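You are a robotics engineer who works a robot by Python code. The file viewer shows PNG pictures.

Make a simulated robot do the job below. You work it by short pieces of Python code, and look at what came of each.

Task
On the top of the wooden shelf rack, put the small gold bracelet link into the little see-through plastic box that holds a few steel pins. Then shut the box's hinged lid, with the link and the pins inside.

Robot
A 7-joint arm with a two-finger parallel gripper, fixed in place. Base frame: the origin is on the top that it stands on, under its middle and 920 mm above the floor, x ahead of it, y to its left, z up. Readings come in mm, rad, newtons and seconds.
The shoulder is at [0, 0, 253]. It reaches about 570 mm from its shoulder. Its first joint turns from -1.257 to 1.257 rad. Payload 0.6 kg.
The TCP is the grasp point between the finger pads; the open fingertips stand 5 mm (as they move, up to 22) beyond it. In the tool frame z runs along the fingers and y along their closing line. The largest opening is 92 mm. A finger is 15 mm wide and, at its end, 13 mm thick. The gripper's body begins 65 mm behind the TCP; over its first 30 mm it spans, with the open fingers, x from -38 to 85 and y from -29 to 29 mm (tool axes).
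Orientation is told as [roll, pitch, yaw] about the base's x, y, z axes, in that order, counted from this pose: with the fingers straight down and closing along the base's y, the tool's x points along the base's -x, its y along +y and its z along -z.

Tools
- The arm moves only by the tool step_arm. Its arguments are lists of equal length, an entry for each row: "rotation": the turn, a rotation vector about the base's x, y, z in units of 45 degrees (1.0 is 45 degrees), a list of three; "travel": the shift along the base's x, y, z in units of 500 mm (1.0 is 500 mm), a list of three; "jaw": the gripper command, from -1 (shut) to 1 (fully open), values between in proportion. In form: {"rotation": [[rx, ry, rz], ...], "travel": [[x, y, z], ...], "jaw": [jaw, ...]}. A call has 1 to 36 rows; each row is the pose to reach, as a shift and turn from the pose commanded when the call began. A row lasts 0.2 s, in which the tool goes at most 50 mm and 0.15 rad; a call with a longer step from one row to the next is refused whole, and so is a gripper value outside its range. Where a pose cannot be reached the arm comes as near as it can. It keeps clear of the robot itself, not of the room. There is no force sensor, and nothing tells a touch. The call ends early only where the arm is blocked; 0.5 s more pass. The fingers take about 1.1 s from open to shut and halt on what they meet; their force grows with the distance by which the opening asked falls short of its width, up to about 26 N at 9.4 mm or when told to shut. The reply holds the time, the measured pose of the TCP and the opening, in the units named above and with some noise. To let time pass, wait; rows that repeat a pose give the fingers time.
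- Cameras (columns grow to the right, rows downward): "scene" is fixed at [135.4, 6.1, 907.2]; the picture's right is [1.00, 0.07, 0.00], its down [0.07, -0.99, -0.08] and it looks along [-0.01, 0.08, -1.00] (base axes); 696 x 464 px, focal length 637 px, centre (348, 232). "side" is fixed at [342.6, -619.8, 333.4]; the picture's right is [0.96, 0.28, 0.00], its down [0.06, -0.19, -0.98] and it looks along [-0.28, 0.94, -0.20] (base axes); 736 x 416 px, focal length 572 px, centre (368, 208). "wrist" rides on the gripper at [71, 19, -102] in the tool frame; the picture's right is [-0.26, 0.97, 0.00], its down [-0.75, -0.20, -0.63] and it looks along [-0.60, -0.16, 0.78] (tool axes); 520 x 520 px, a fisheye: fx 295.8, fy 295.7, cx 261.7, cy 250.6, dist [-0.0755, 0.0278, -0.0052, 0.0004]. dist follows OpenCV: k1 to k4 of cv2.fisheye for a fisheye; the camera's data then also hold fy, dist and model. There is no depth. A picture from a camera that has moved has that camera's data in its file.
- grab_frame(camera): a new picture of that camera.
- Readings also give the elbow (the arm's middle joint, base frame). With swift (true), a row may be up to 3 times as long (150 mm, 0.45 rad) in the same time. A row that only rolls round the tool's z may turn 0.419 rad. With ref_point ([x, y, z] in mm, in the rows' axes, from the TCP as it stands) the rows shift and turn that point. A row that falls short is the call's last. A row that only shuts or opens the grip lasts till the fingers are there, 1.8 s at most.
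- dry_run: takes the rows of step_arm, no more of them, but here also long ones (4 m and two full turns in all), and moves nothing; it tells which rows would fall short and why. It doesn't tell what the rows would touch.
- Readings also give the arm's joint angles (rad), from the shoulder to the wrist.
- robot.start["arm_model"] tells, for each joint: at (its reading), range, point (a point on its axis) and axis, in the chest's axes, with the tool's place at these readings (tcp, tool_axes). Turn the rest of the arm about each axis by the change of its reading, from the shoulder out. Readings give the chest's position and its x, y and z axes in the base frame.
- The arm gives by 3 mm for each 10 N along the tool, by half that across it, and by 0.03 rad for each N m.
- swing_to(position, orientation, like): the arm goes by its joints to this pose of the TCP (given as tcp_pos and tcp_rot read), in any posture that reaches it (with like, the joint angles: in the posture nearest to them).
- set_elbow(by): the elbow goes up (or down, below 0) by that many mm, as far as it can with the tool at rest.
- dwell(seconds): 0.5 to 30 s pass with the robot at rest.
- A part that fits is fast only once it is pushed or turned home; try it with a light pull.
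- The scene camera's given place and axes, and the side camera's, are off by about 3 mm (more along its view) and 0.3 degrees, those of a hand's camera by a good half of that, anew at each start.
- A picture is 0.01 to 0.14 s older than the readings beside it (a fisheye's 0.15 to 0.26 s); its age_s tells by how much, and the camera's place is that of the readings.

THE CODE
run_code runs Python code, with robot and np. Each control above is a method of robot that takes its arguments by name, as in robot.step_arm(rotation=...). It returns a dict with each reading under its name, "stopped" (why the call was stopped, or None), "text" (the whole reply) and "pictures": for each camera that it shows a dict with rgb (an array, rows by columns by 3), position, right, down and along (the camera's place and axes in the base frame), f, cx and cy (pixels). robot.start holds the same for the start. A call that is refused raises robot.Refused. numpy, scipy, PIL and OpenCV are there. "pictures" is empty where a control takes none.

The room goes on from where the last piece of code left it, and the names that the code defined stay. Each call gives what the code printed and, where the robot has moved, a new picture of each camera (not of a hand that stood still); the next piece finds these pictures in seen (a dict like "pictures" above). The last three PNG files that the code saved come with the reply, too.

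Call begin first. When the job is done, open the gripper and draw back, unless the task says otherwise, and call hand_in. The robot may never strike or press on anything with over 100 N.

Request:
begin()

```text
The code runs in /workdir/runs/start0.
time_s: 0.0
tcp_pos: [237.7, -14.5, 233.6]
tcp_rot: [0.001, 0.0, 0.0]
width: 92.1
joint angles: [0.026, 0.131, -0.044, 1.669, -0.026, 1.342, -0.045]
elbow: [46.1, -1.1, 437.9]
chest position: [0.1, 0.2, 252.2]
chest axes: [[1.0, 0.0, 0.0], [0.0, 1.0, 0.0], [0.0, 0.0, 1.0]]
at 0 s; pictures: scene, wrist, side
```

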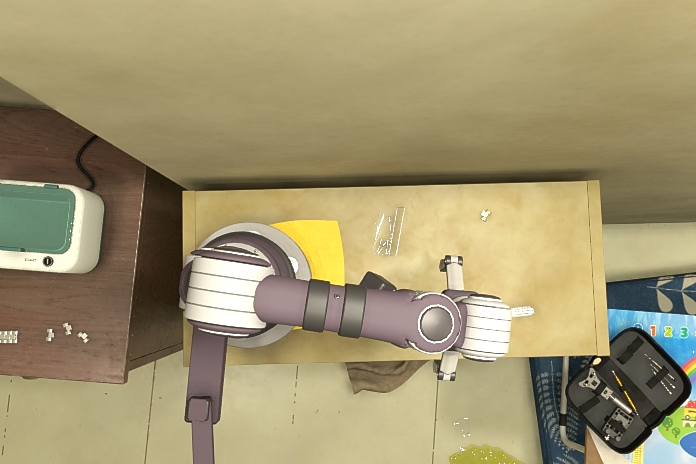

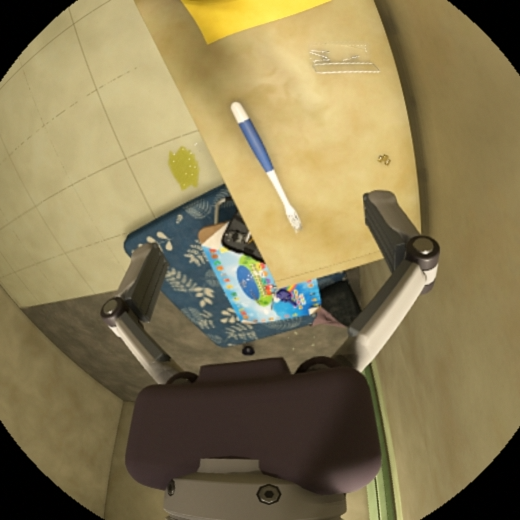

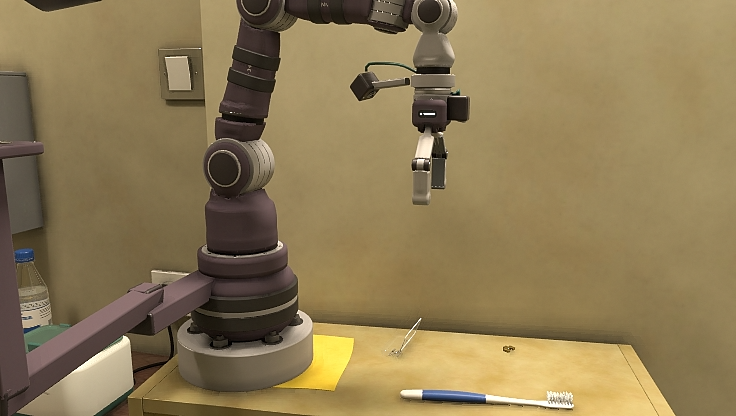

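```python
import cv2, json
from PIL import Image
P=robot.start['pictures']
for k,v in P.items():
    print(k,{a:(b if a!='rgb' else b.shape) for a,b in v.items()})
print(robot.start['arm_model'])
print([k for k in robot.start])
def crop(img,x0,y0,x1,y1,s,name):
    c=img[y0:y1,x0:x1]
    c=cv2.resize(c,None,fx=s,fy=s,interpolation=cv2.INTER_CUBIC)
    Image.fromarray(c).save(name)
crop(P['scene']['rgb'],350,180,520,280,6,'a.png')
crop(P['side']['rgb'],370,300,540,380,6,'b.png')
crop(P['wrist']['rgb'],290,20,420,180,6,'c.png')
```

```text
scene {'position': array([135.4,   6.1, 907.2]), 'right': array([0.9973, 0.0735, 0.    ]), 'down': array([ 0.0733, -0.994 , -0.0806]), 'along': array([-0.0059,  0.0804, -0.9967]), 'f': 637.4, 'cx': 348.0, 'cy': 232.0, 'age_s': 0.032, 'rgb': (464, 696, 3)}
wrist {'position': array([166.1,   6. , 334.9]), 'right': array([ 0.2621,  0.9651, -0.0014]), 'down': array([ 0.7533, -0.2037,  0.6253]), 'along': array([ 0.6032, -0.1649, -0.7803]), 'f': 295.8, 'cx': 261.7, 'cy': 250.6, 'fy': 295.7, 'dist': array([-0.0755,  0.0278, -0.0052,  0.0004]), 'model': 'fisheye', 'age_s': 0.232, 'rgb': (520, 520, 3)}
side {'position': array([ 342.6, -619.8,  333.4]), 'right': array([0.9592, 0.2829, 0.    ]), 'down': array([ 0.0553, -0.1874, -0.9807]), 'along': array([-0.2774,  0.9407, -0.1954]), 'f': 571.5, 'cx': 368.0, 'cy': 208.0, 'age_s': 0.051, 'rgb': (416, 736, 3)}
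{'at': [0.02583, 0.13038, -0.04433, 1.66819, -0.02531, 1.34303, -0.04503], 'range': [[-1.20428, 1.20428], [-1.46608, 2.05949], [-2.56563, 2.56563], [0.03491, 2.56563], [-1.46608, 1.46608], [-2.00713, 2.00713], [-3.00197, 3.00197]], 'point': [[0.0, 0.0, -103.0], [0.0, 0.0, 0.0], [7.4, -0.2, 56.5], [47.1, -2.2, 185.5], [191.0, -12.3, 175.2], [236.9, -14.4, 164.6], [236.9, -14.4, 106.6]], 'axis': [[0.0, 0.0, -1.0], [0.0258, 0.9997, 0.0], [0.13, -0.0034, 0.9915], [0.0697, 0.9976, -0.0058], [-0.2255, 0.0101, -0.9742], [0.045, 0.999, 0.0], [0.0001, 0.0, -1.0]], 'slides': [False, False, False, False, False, False, False], 'tcp': [236.9, -14.4, -19.4], 'tool_axes': [[-1.0, -0.0001, -0.0001], [-0.0001, 1.0, 0.0], [0.0001, 0.0, -1.0]]}
['stopped', 'text', 'time_s', 'tcp_pos', 'tcp_rot', 'width', 'joint angles', 'elbow', 'chest position', 'chest axes', 'pictures', 'arm_model']
at 0 s; pictures: a.png, b.png, c.png
```

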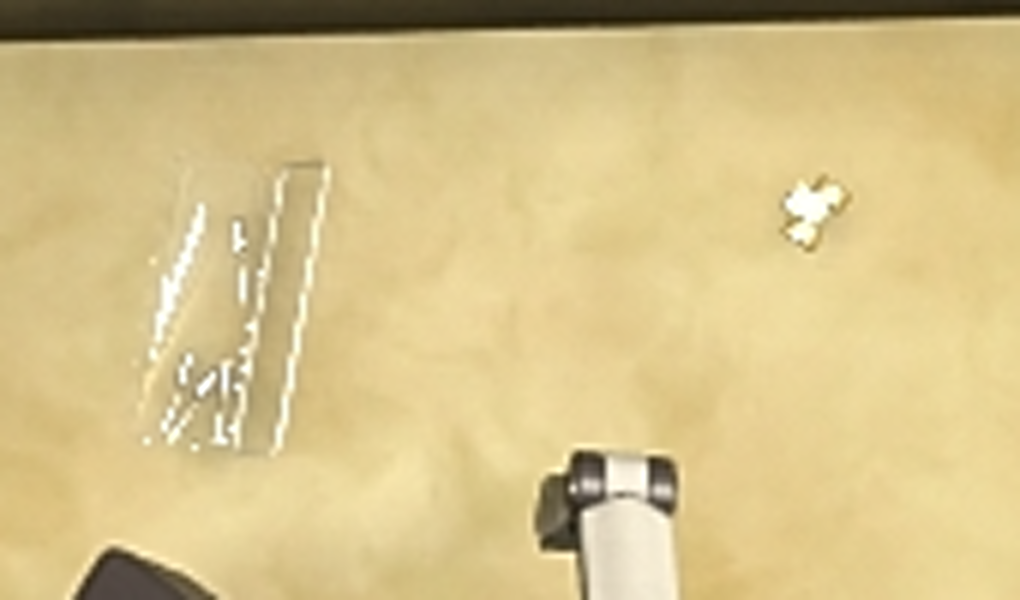

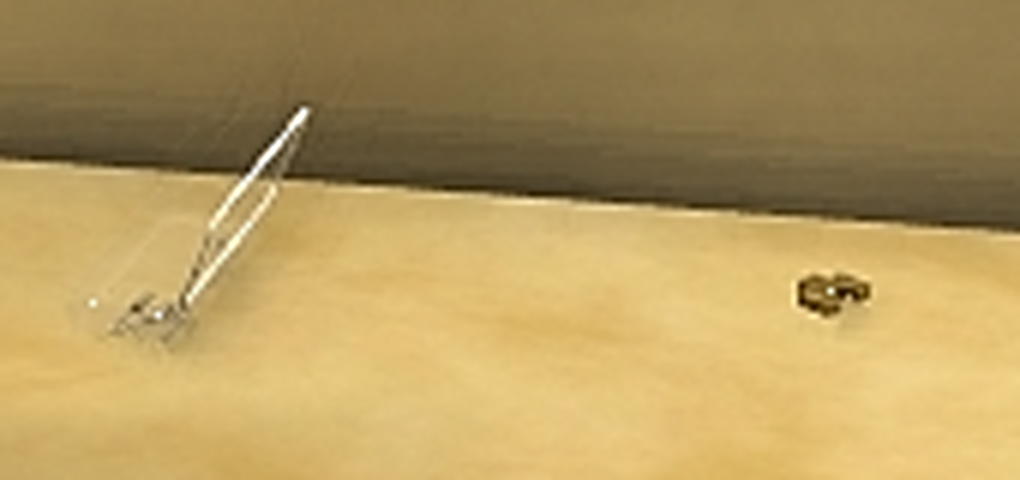

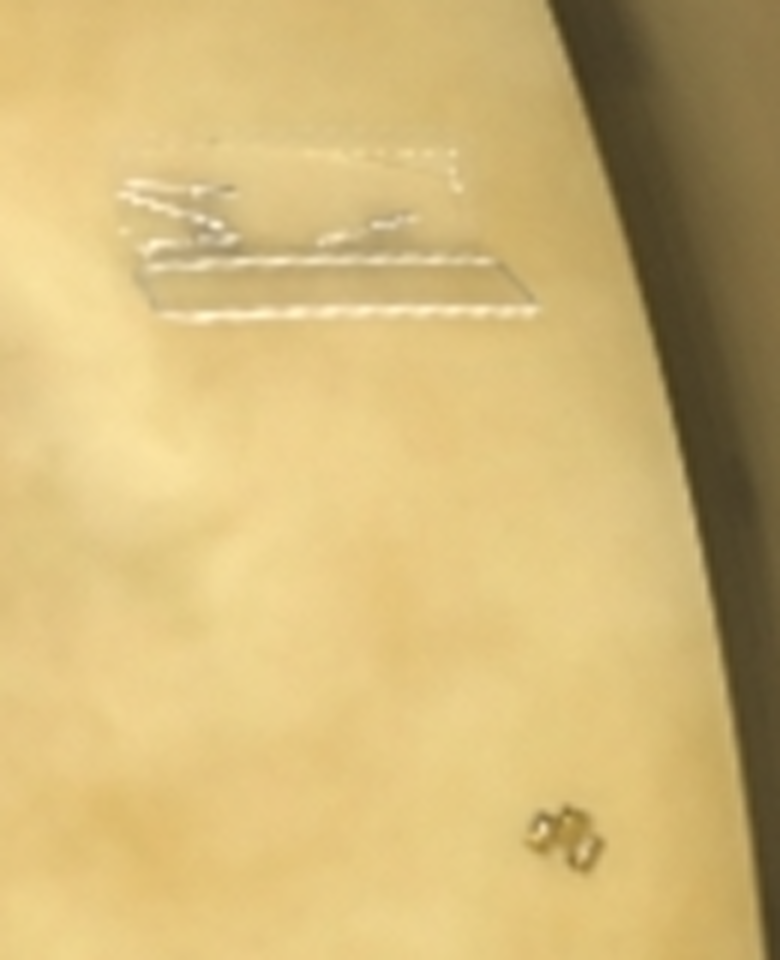

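```python
from scipy.spatial.transform import Rotation as Rot
from scipy.optimize import least_squares
np.set_printoptions(precision=3,suppress=True,linewidth=150)
def camR(c):
    M=np.array([c['right'],c['down'],c['along']],float)
    u,s,vt=np.linalg.svd(M); return u@vt
def proj(c,p):
    p=np.atleast_2d(np.array(p,float))
    q=(p-c['position'])@camR(c).T
    if c.get('model')=='fisheye':
        r=np.hypot(q[:,0],q[:,1]); th=np.arctan2(r,q[:,2]); k=c['dist']
        td=th*(1+k[0]*th**2+k[1]*th**4+k[2]*th**6+k[3]*th**8)
        s=td/np.maximum(r,1e-9)
        return np.stack([c['cx']+c['f']*q[:,0]*s,c['cy']+c['fy']*q[:,1]*s],1)
    return np.stack([c['cx']+c['f']*q[:,0]/q[:,2],c['cy']+c['f']*q[:,1]/q[:,2]],1)
def ray(c,u,v):
    if c.get('model')=='fisheye':
        x=(u-c['cx'])/c['f']; y=(v-c['cy'])/c['fy']; td=np.hypot(x,y); k=c['dist']; th=td
        for i in range(30):
            th=td/(1+k[0]*th**2+k[1]*th**4+k[2]*th**6+k[3]*th**8)
        d=np.array([x/td*np.sin(th),y/td*np.sin(th),np.cos(th)])
    else:
        d=np.array([(u-c['cx'])/c['f'],(v-c['cy'])/c['f'],1]); d/=np.linalg.norm(d)
    return camR(c).T@d
def onz(c,u,v,z=0):
    d=ray(c,u,v); return c['position']+d*(z-c['position'][2])/d[2]
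def tri(obs):
    A=np.zeros((3,3));b=np.zeros(3)
    for c,u,v in obs:
        d=ray(c,u,v);M=np.eye(3)-np.outer(d,d);A+=M;b+=M@c['position']
    p=np.linalg.solve(A,b)
    return p,[ (proj(c,p)[0]-[u,v]).round(1).tolist() for c,u,v in obs]
S,W,D=P['scene'],P['wrist'],P['side']
def cp(x0,y0,s,u,v): return (x0+(u+.5)/s-.5,y0+(v+.5)/s-.5)
print('link',tri([(S,*cp(350,180,6,815,212)),(D,*cp(370,300,6,833,293)),(W,*cp(290,20,6,567,838))]))
print('lid far top',tri([(S,*cp(350,180,6,328,165)),(D,*cp(370,300,6,305,110)),(W,*cp(290,20,6,540,310))]))
print('lid near top',tri([(S,*cp(350,180,6,275,455)),(D,*cp(370,300,6,275,187)),(W,*cp(290,20,6,160,318))]))
print('lid far bot',tri([(S,*cp(350,180,6,284,167)),(D,*cp(370,300,6,213,228)),(W,*cp(290,20,6,495,260))]))
print('lid near bot',tri([(S,*cp(350,180,6,235,452)),(D,*cp(370,300,6,187,303)),(W,*cp(290,20,6,137,268))]))
for uv in [(183,191),(599,180),(608,355),(183,364),(400,185)]: print(uv,onz(S,*uv))
print('brush',onz(D,402,395,5),onz(D,573,403,5))
```

```text
link (array([322.327, 121.454,  -0.879]), [[-1.4, -2.3], [1.1, -0.7], [-2.7, 0.7]])
lid far top (array([202.613, 119.786,  29.675]), [[-1.9, -2.0], [1.5, -0.8], [-3.2, 0.8]])
lid near top (array([199.538,  52.14 ,  36.717]), [[1.9, -2.1], [-6.0, 0.3], [-0.0, 4.8]])
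lid far bot (array([190.279, 121.553,  -0.37 ]), [[-4.8, -1.6], [8.1, -1.8], [-5.6, -2.7]])
lid near bot (array([188.199,  53.129,   9.043]), [[-1.0, -2.0], [-0.1, -0.3], [-2.2, 1.8]])
(183, 191) [-110.521  120.743    0.   ]
(599, 180) [484.322 180.585   0.   ]
(608, 355) [507.344 -66.884   0.   ]
(183, 364) [ -87.407 -123.248    0.   ]
(400, 185) [199.535 152.317   0.   ]
brush [213.949 -49.768   5.   ] [395.58  -13.711   5.   ]
at 0 s; pictures: none, as the robot has not moved
```

```python
# wall corner
d1=ray(S,0,77); d2=ray(D,203,40)
A=np.array([d1[:2],-d2[:2]]).T; t=np.linalg.solve(A,(D['position']-S['position'])[:2]); print('wall corner',S['position']+t[0]*d1)
R0=np.diag([-1.,1,-1])
def Rt(yaw=0,pitch=0,roll=0): return Rot.from_euler('xyz',[roll,pitch,yaw],degrees=True).as_matrix()
cmd={'p':np.array([237.4,-14.4,233.3]),'R':np.eye(3),'w':92.}
last={}
def w2j(w): return float(np.clip(w/46.-1,-1,1))
def rows(p,R,w,step=25,rstep=0.1,hold=0):
    dp=np.array(p,float)-cmd['p']; rv=Rot.from_matrix(R@cmd['R'].T).as_rotvec()
    n=int(max(1,np.ceil(np.linalg.norm(dp)/step),np.ceil(np.linalg.norm(rv)/rstep)))
    fr=[(i+1)/n for i in range(n)]+[1]*hold
    return dict(rotation=[(rv*f/(np.pi/4)).tolist() for f in fr],travel=[(dp*f/500).tolist() for f in fr],jaw=[w2j(w)]*len(fr))
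def report(r):
    global last
    last=r
    print('t',r['time_s'],'tcp',np.array(r['tcp_pos']),'rot',np.degrees(r['tcp_rot']),'w',r['width'],'stopped',r['stopped'],'| cmd',cmd['p'],Rot.from_matrix(cmd['R']).as_euler('xyz',degrees=True))
def go(p=None,R=None,w=None,step=25,rstep=0.1,hold=0):
    p=cmd['p'] if p is None else np.array(p,float); R=cmd['R'] if R is None else R; w=cmd['w'] if w is None else w
    r=robot.step_arm(**rows(p,R,w,step,rstep,hold))
    cmd.update(p=p.copy(),R=R.copy(),w=w)
    report(r)
    if r['stopped']: print(r['text'])
    return r
def dry(p,R):
    return robot.dry_run(**rows(p,R,cmd['w'],40,0.14))['text']
print(dry([322,110,70],Rt(-25)))
r=go([237.4,-14.4,200],w=30,hold=5)
print(r['text'])
```

```text
wall corner [-130.444  138.026  450.039]
every row is in reach
t 1.6 tcp [236.6 -13.2 200.6] rot [0.057 0.    0.   ] w 30.3 stopped None | cmd [237.4 -14.4 200. ] [0. 0. 0.]
time_s: 1.6
tcp_pos: [236.6, -13.2, 200.6]
tcp_rot: [0.001, 0.0, 0.0]
width: 30.3
joint angles: [0.023, 0.164, -0.045, 1.801, -0.019, 1.175, -0.051]
elbow: [52.7, -3.8, 434.4]
joints allow a turn about the tool's z of: [3.142, -3.491]
chest position: [0.1, 0.2, 252.2]
chest axes: [[1.0, 0.0, 0.0], [0.0, 1.0, 0.0], [0.0, 0.0, 1.0]]
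at 2 s; pictures: scene, wrist, side
```

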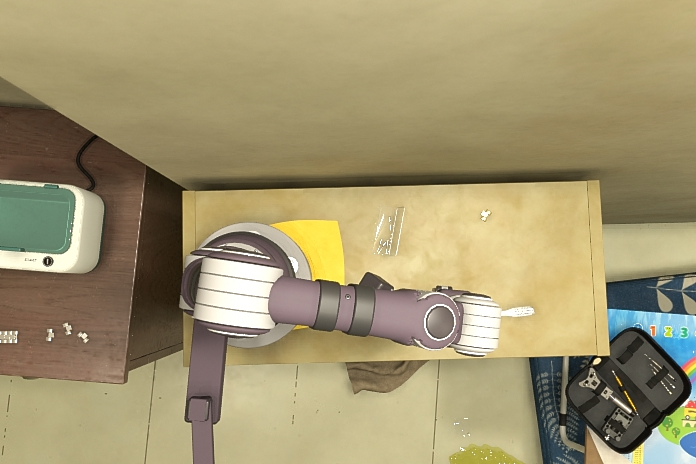

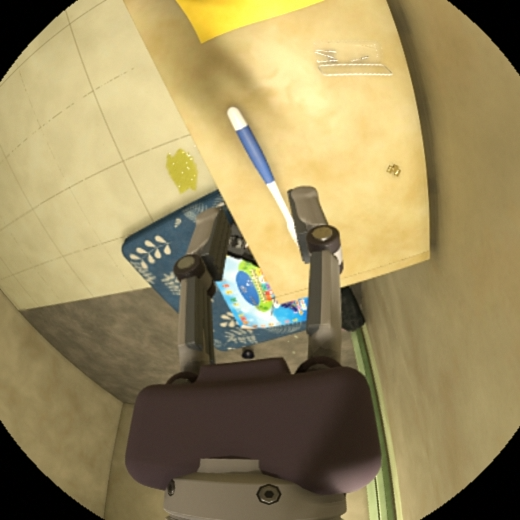

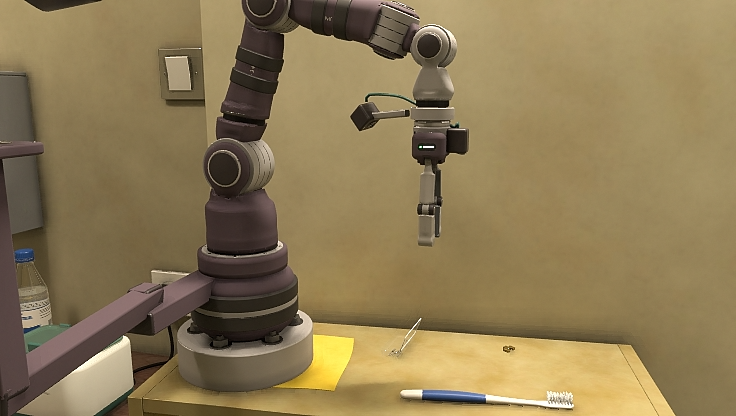

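```python
views={}
def snap(name,cam='wrist',n=1):
    ims=[];cs=[]
    for i in range(n):
        g=robot.grab_frame(camera=cam); c=g['pictures'][cam]; ims.append(c['rgb'].astype(np.float32)); cs.append(c)
    c=dict(cs[-1]); c['rgb']=np.clip(np.mean(ims,0)+.5,0,255).astype(np.uint8); c['f32']=np.mean(ims,0)
    for k in ['position','right','down','along']: c[k]=np.mean([x[k] for x in cs],0)
    c['cmd']=(cmd['p'].copy(),cmd['R'].copy(),cmd['w'])
    views[name]=c
    return c
r=go([240,70,90],Rt(0))
c=snap('b1',n=4)
print(c['position'],proj(c,[[180,87,5]]))
u,v=proj(c,[[185,87,10]])[0].astype(int)
crop(c['rgb'],max(u-90,0),max(v-60,0),u+90,v+70,6,'a.png')
print(u-90,v-60)
```

```text
t 3.3 tcp [239.3  68.3  88.9] rot [-0.057  0.     0.   ] w 30.3 stopped None | cmd [240.  70.  90.] [0. 0. 0.]
[169.8  89.2 191.5] [[262.792  72.108]]
175 19
at 3 s; pictures: scene, wrist, side, a.png
```

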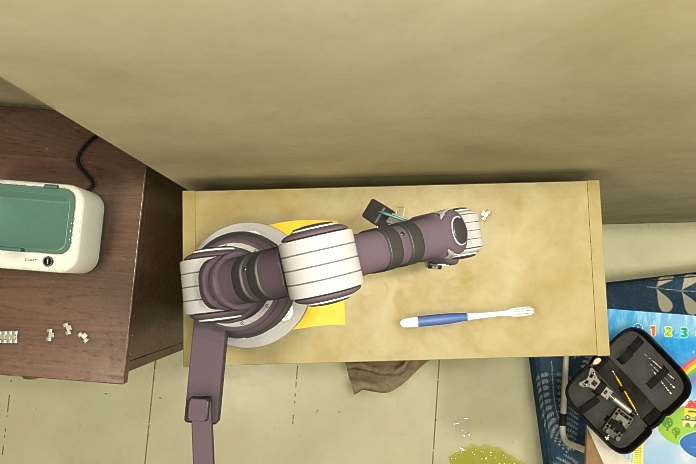

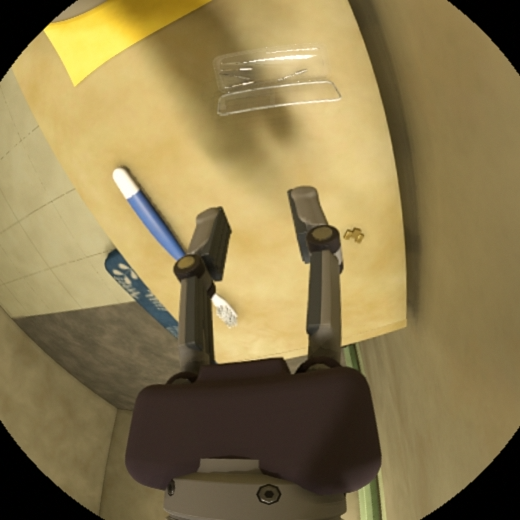

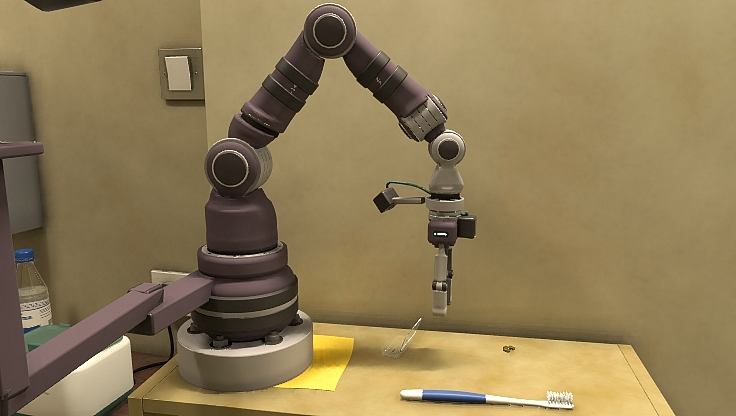

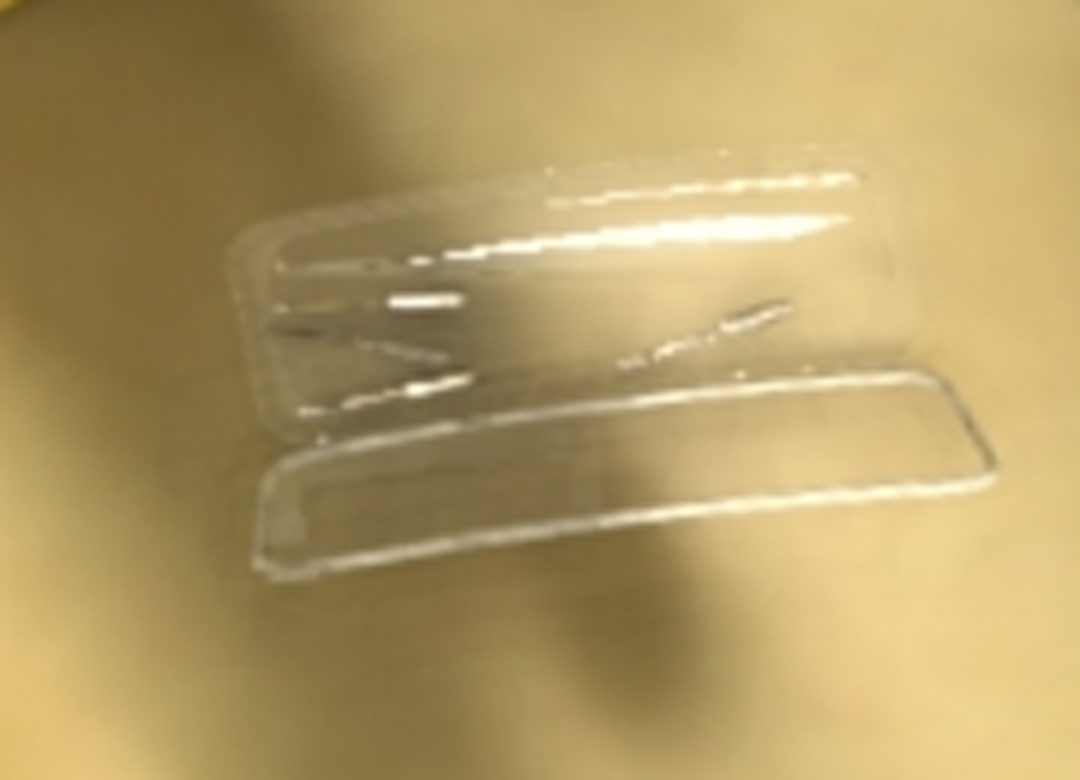

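```python
def zoom(name,pt,hw,hh,s,fn,enh=False):
    c=views[name]; u,v=proj(c,[pt])[0].astype(int)
    x0=max(u-hw,0);y0=max(v-hh,0)
    im=c['f32'][y0:v+hh,x0:u+hw]
    im=cv2.resize(im,None,fx=s,fy=s,interpolation=cv2.INTER_CUBIC)
    if enh:
        b=cv2.GaussianBlur(im,(0,0),s*5); im=(im-b)*enh+0.35*b+70
    Image.fromarray(np.clip(im,0,255).astype(np.uint8)).save(fn); print(name,fn,'origin',x0,y0,'scale',s)
r=go([240,70,38],Rt(0))
c=snap('b2',n=6)
zoom('b2',[185,87,12],105,70,5,'a.png')
zoom('b2',[185,87,12],105,70,5,'b.png',3)
c=snap('s2','side',n=6)
zoom('s2',[205,87,18],50,45,10,'c.png',2)
```

```text
t 4.3 tcp [240.7  69.7  37.8] rot [0.057 0.    0.   ] w 30.3 stopped None | cmd [240.  70.  38.] [0. 0. 0.]
b2 a.png origin 162 19 scale 5
b2 b.png origin 162 19 scale 5
s2 c.png origin 368 289 scale 10
at 4 s; pictures: scene, wrist, side, a.png, b.png, c.png
```

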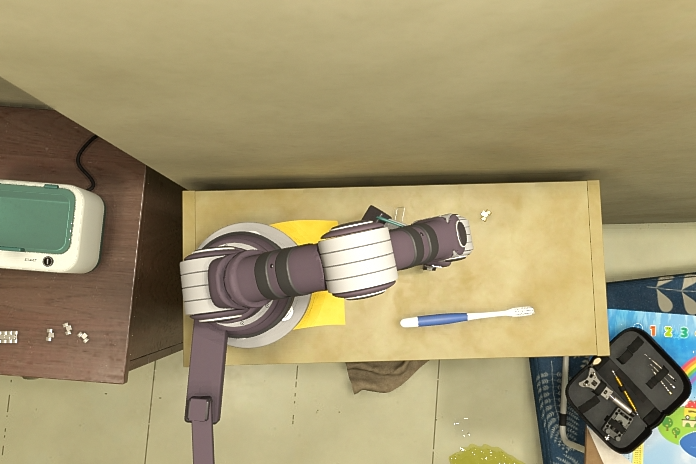

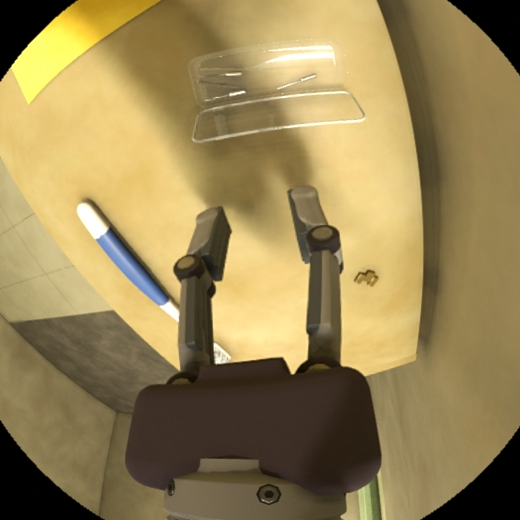

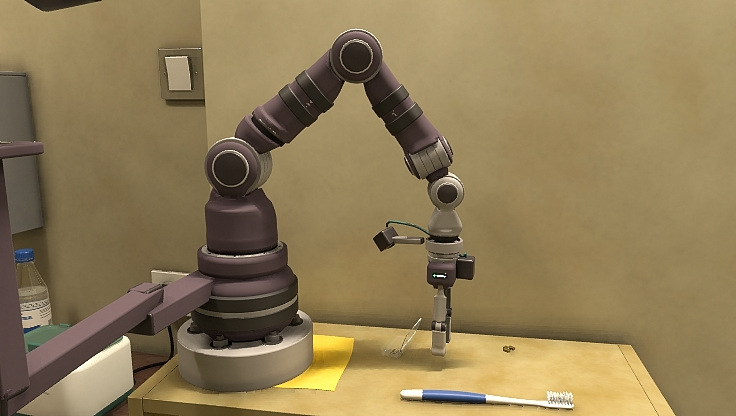

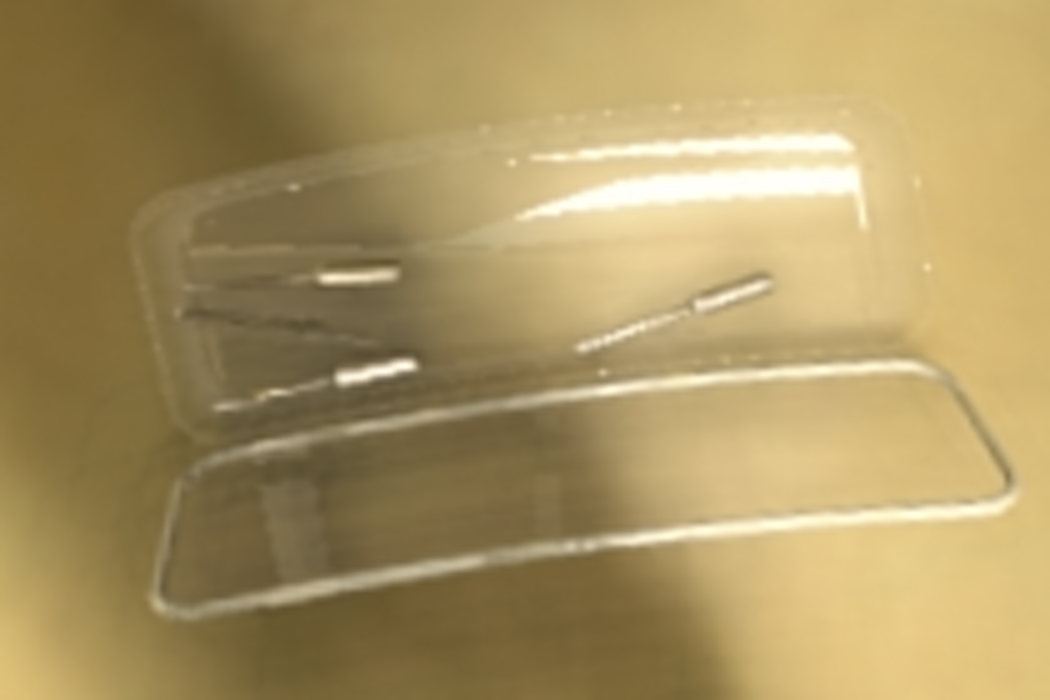

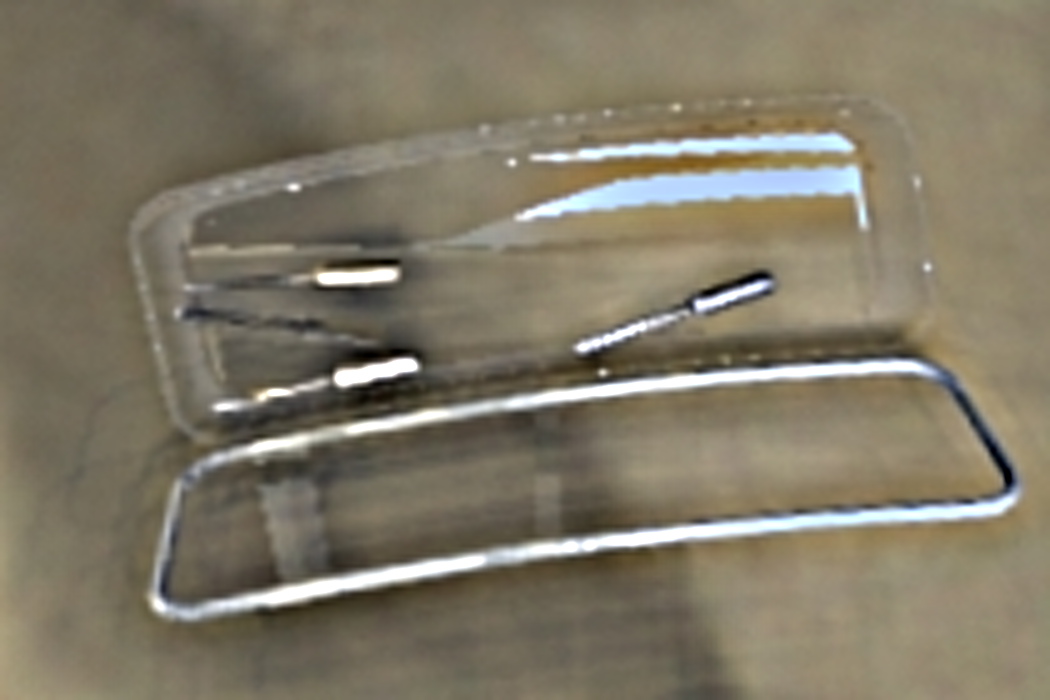

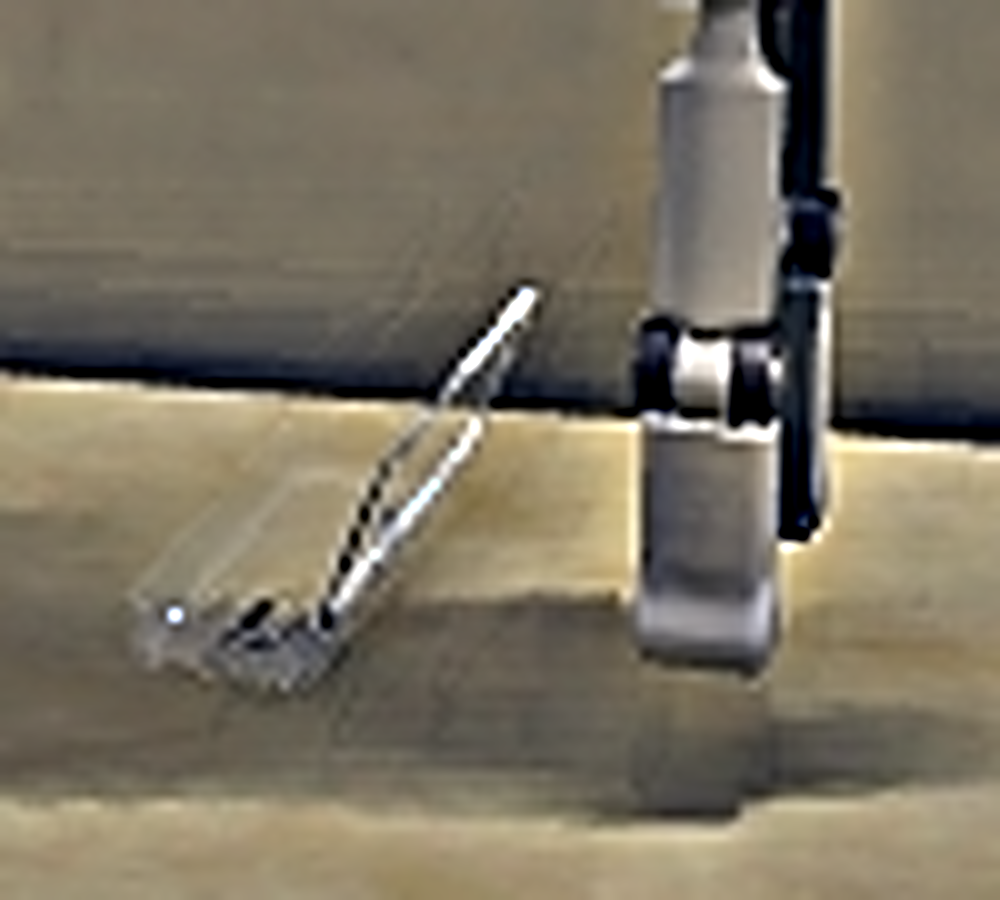

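```python
r=go([240,70,75],Rt(0))
r=go([200,105,65],Rt(85),w=50)
c=snap('b3',n=6)
zoom('b3',[185,87,12],70,85,6,'a.png')
zoom('b3',[185,87,12],70,85,6,'b.png',3)
```

```text
t 5.2 tcp [240.2  69.5  75.5] rot [0.057 0.    0.   ] w 30.3 stopped None | cmd [240.  70.  75.] [0. 0. 0.]
t 8.8 tcp [200.3 103.5  65.1] rot [-0.229  0.    85.027] w 49.5 stopped None | cmd [200. 105.  65.] [ 0.  0. 85.]
b3 a.png origin 207 63 scale 6
b3 b.png origin 207 63 scale 6
at 9 s; pictures: scene, wrist, side, a.png, b.png
```

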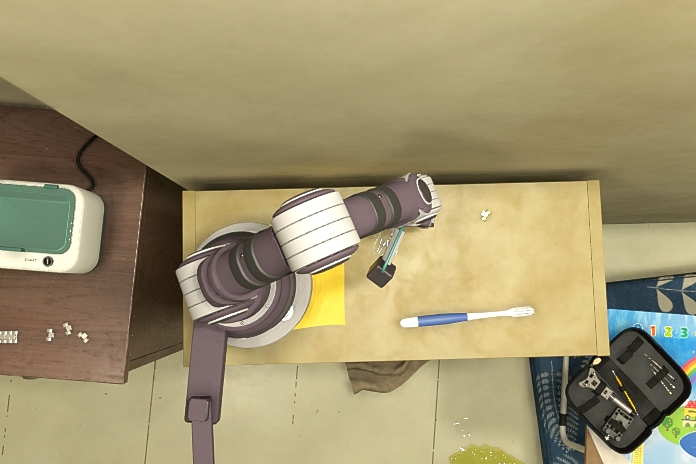

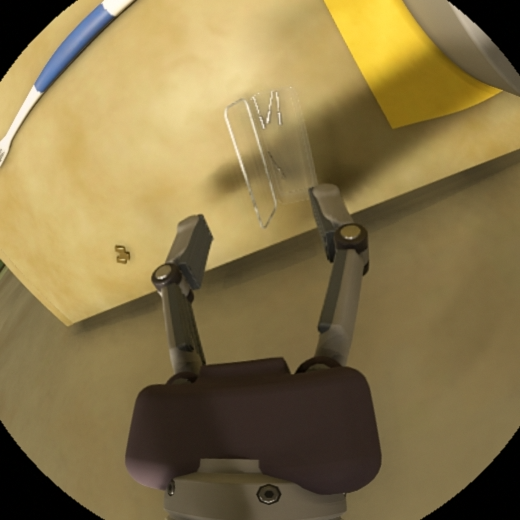

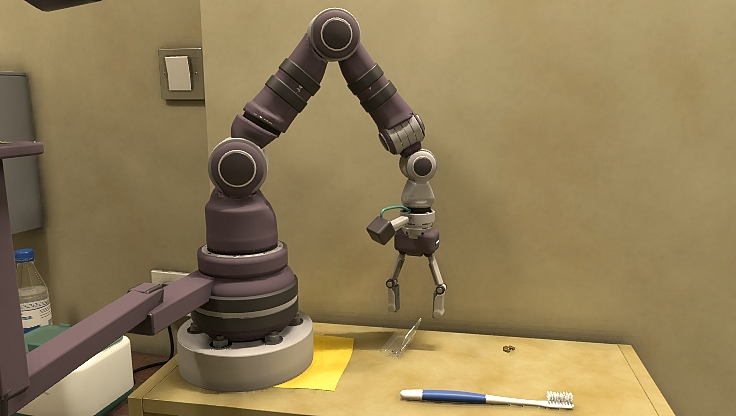

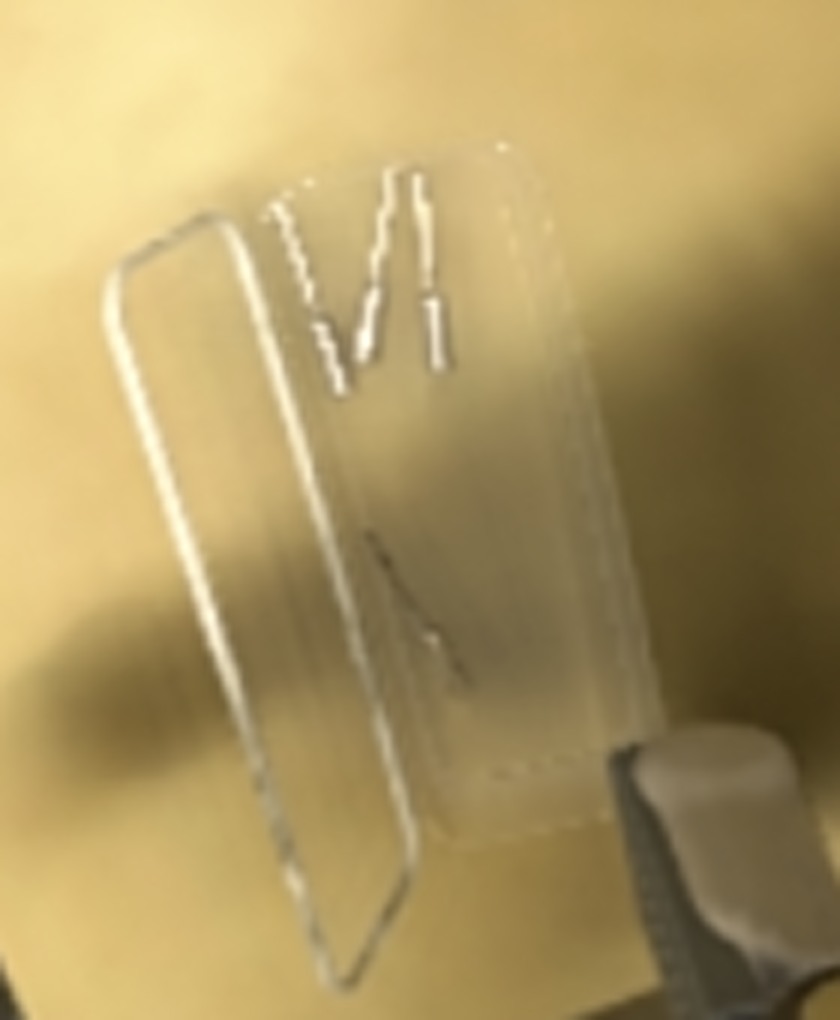

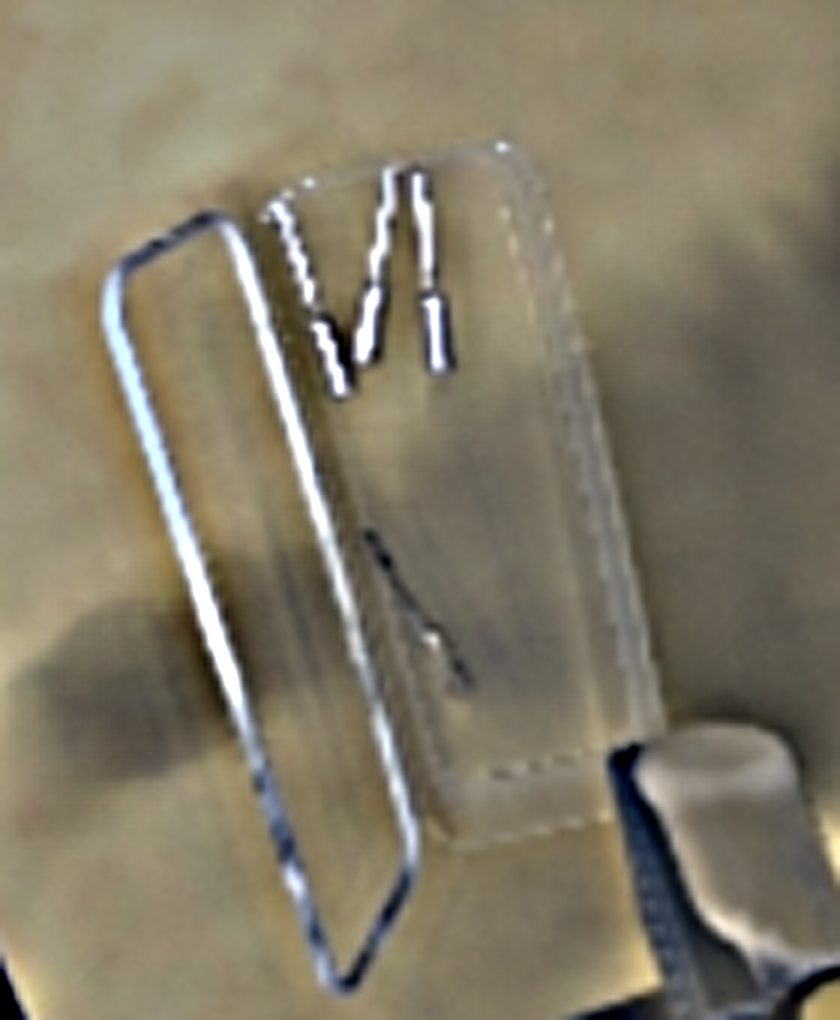

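```python
print(dry([322,110,60],Rt(155)))
r=go([260,90,75],Rt(120),w=30)
r=go([318,112,60],Rt(155),w=30)
print(r['joint angles'])
c=snap('l1',n=6)
zoom('l1',[322,121,2],40,40,10,'a.png')
zoom('l1',[185,87,12],60,50,8,'b.png',2)
```

```text
every row is in reach
t 10.7 tcp [259.2  89.4  75.8] rot [ -0.057  -0.057 119.92 ] w 29.5 stopped None | cmd [260.  90.  75.] [  0.   0. 120.]
t 12.7 tcp [317.1 112.8  59.8] rot [  0.172  -0.115 154.87 ] w 29.5 stopped None | cmd [318. 112.  60.] [  0.   0. 155.]
[-0.396, 0.998, -0.154, 1.206, -0.218, 0.935, -2.215]
l1 a.png origin 207 143 scale 10
l1 b.png origin 333 238 scale 8
at 13 s; pictures: scene, wrist, side, a.png, b.png
```

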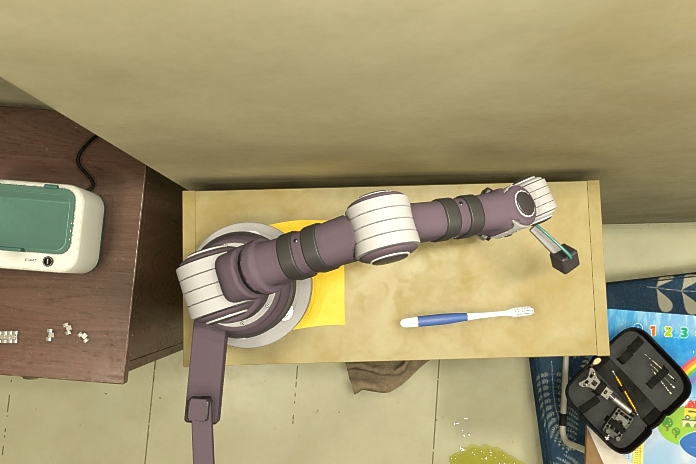

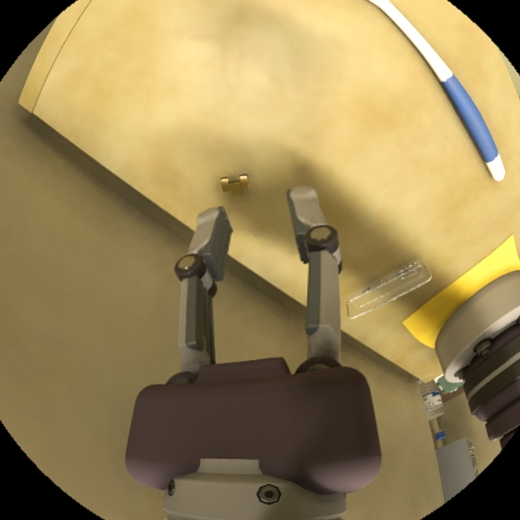

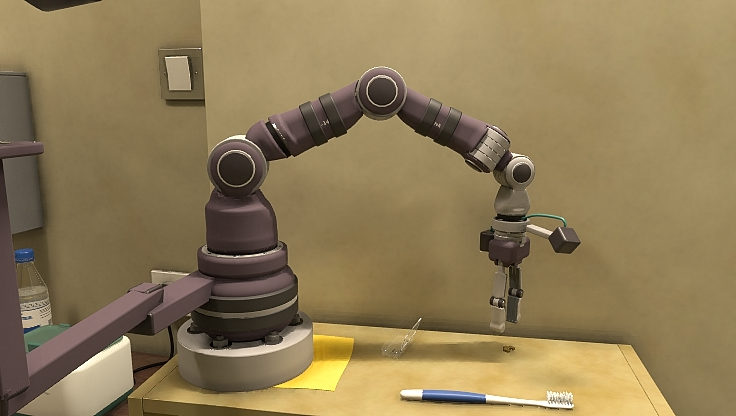

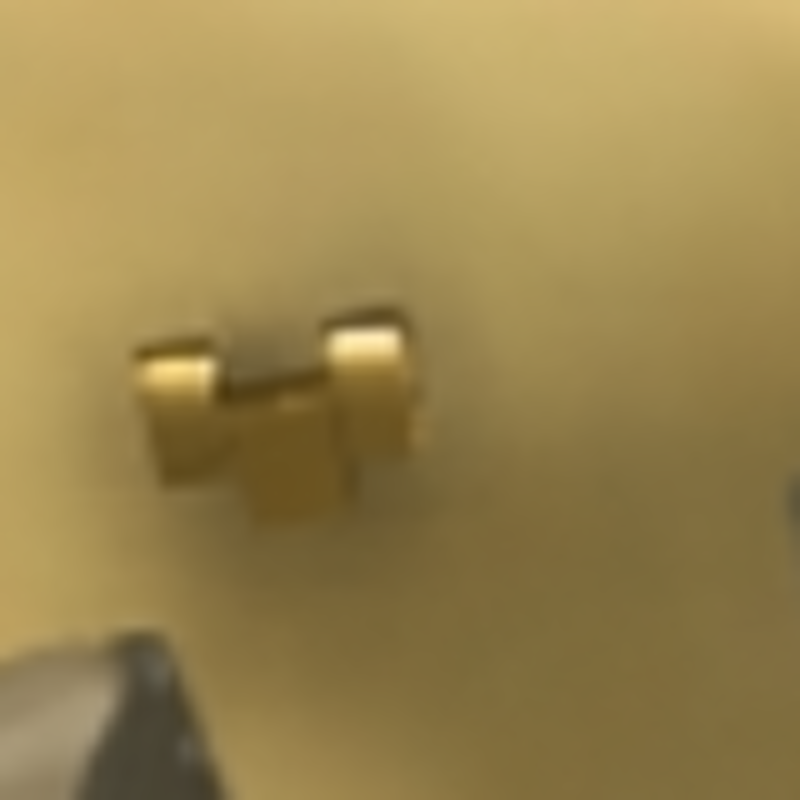

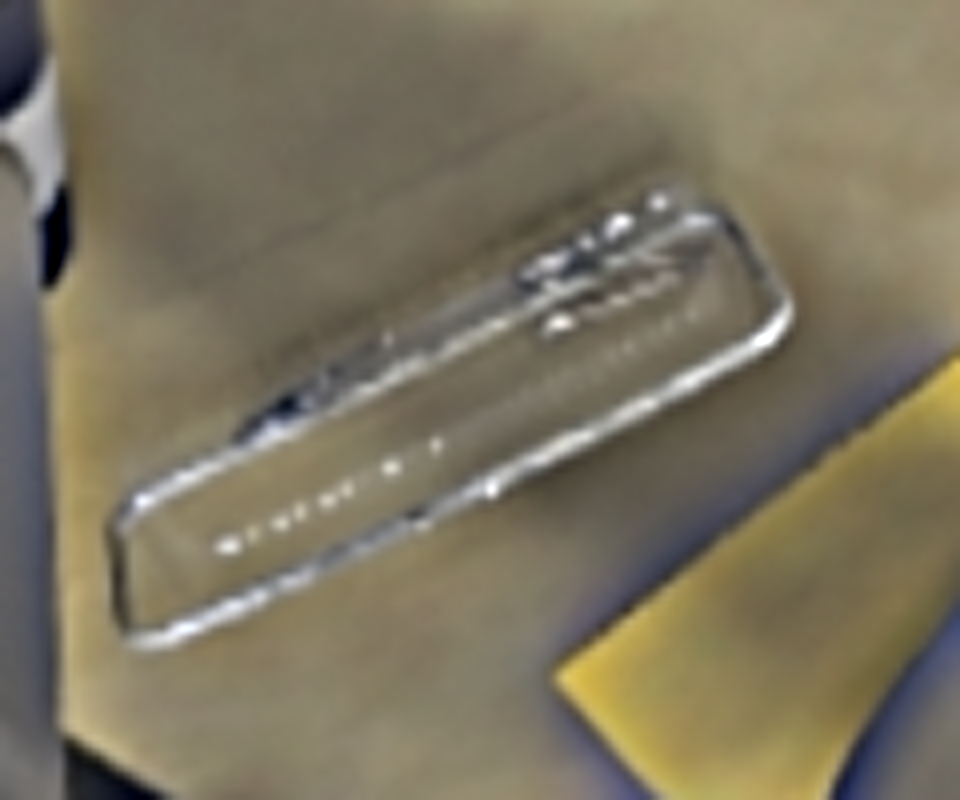

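```python
def sheet(items,fn,hw=20,s=8,cols=4):
    tiles=[]
    for name,pt in items:
        c=views[name]; u,v=np.round(proj(c,[pt])[0]).astype(int)
        pad=cv2.copyMakeBorder(c['f32'],100,100,100,100,cv2.BORDER_CONSTANT)
        im=pad[v-hw+100:v+hw+100,u-hw+100:u+hw+100]
        im=np.clip(cv2.resize(im,None,fx=s,fy=s,interpolation=cv2.INTER_CUBIC),0,255).astype(np.uint8).copy()
        cv2.putText(im,f'{name} {u-hw},{v-hw}',(2,12),0,0.45,(0,0,255),1)
        tiles.append(im); print(len(tiles)-1,name,u-hw,v-hw)
    while len(tiles)%cols: tiles.append(np.zeros_like(tiles[0]))
    Image.fromarray(np.vstack([np.hstack(tiles[i:i+cols]) for i in range(0,len(tiles),cols)])).save(fn)
cl=onz(views['b3'],394,128); print(cl, onz(views['b2'],29,103),onz(views['b1'],77,86))
cl2=onz(views['b2'],29,103)
rc=onz(views['b3'],68,326); print(rc)
N=['b1','b2','b3','l1']
sheet([(n,[324,123,2]) for n in N]+[(n,rc) for n in N]+[(n,cl) for n in N],'a.png')
```

```text
[112.546  97.648   0.   ] [134.154 -42.821   0.   ] [135.283 -40.288   0.   ]
[482.694 189.495   0.   ]
0 b1 330 220
1 b2 347 266
2 b3 101 233
3 l1 223 163
4 b1 385 307
5 b2 397 343
6 b3 48 306
7 l1 3 83
8 b1 231 -41
9 b2 228 -68
10 b3 374 108
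11 l1 384 300
at 13 s; pictures: a.png
```

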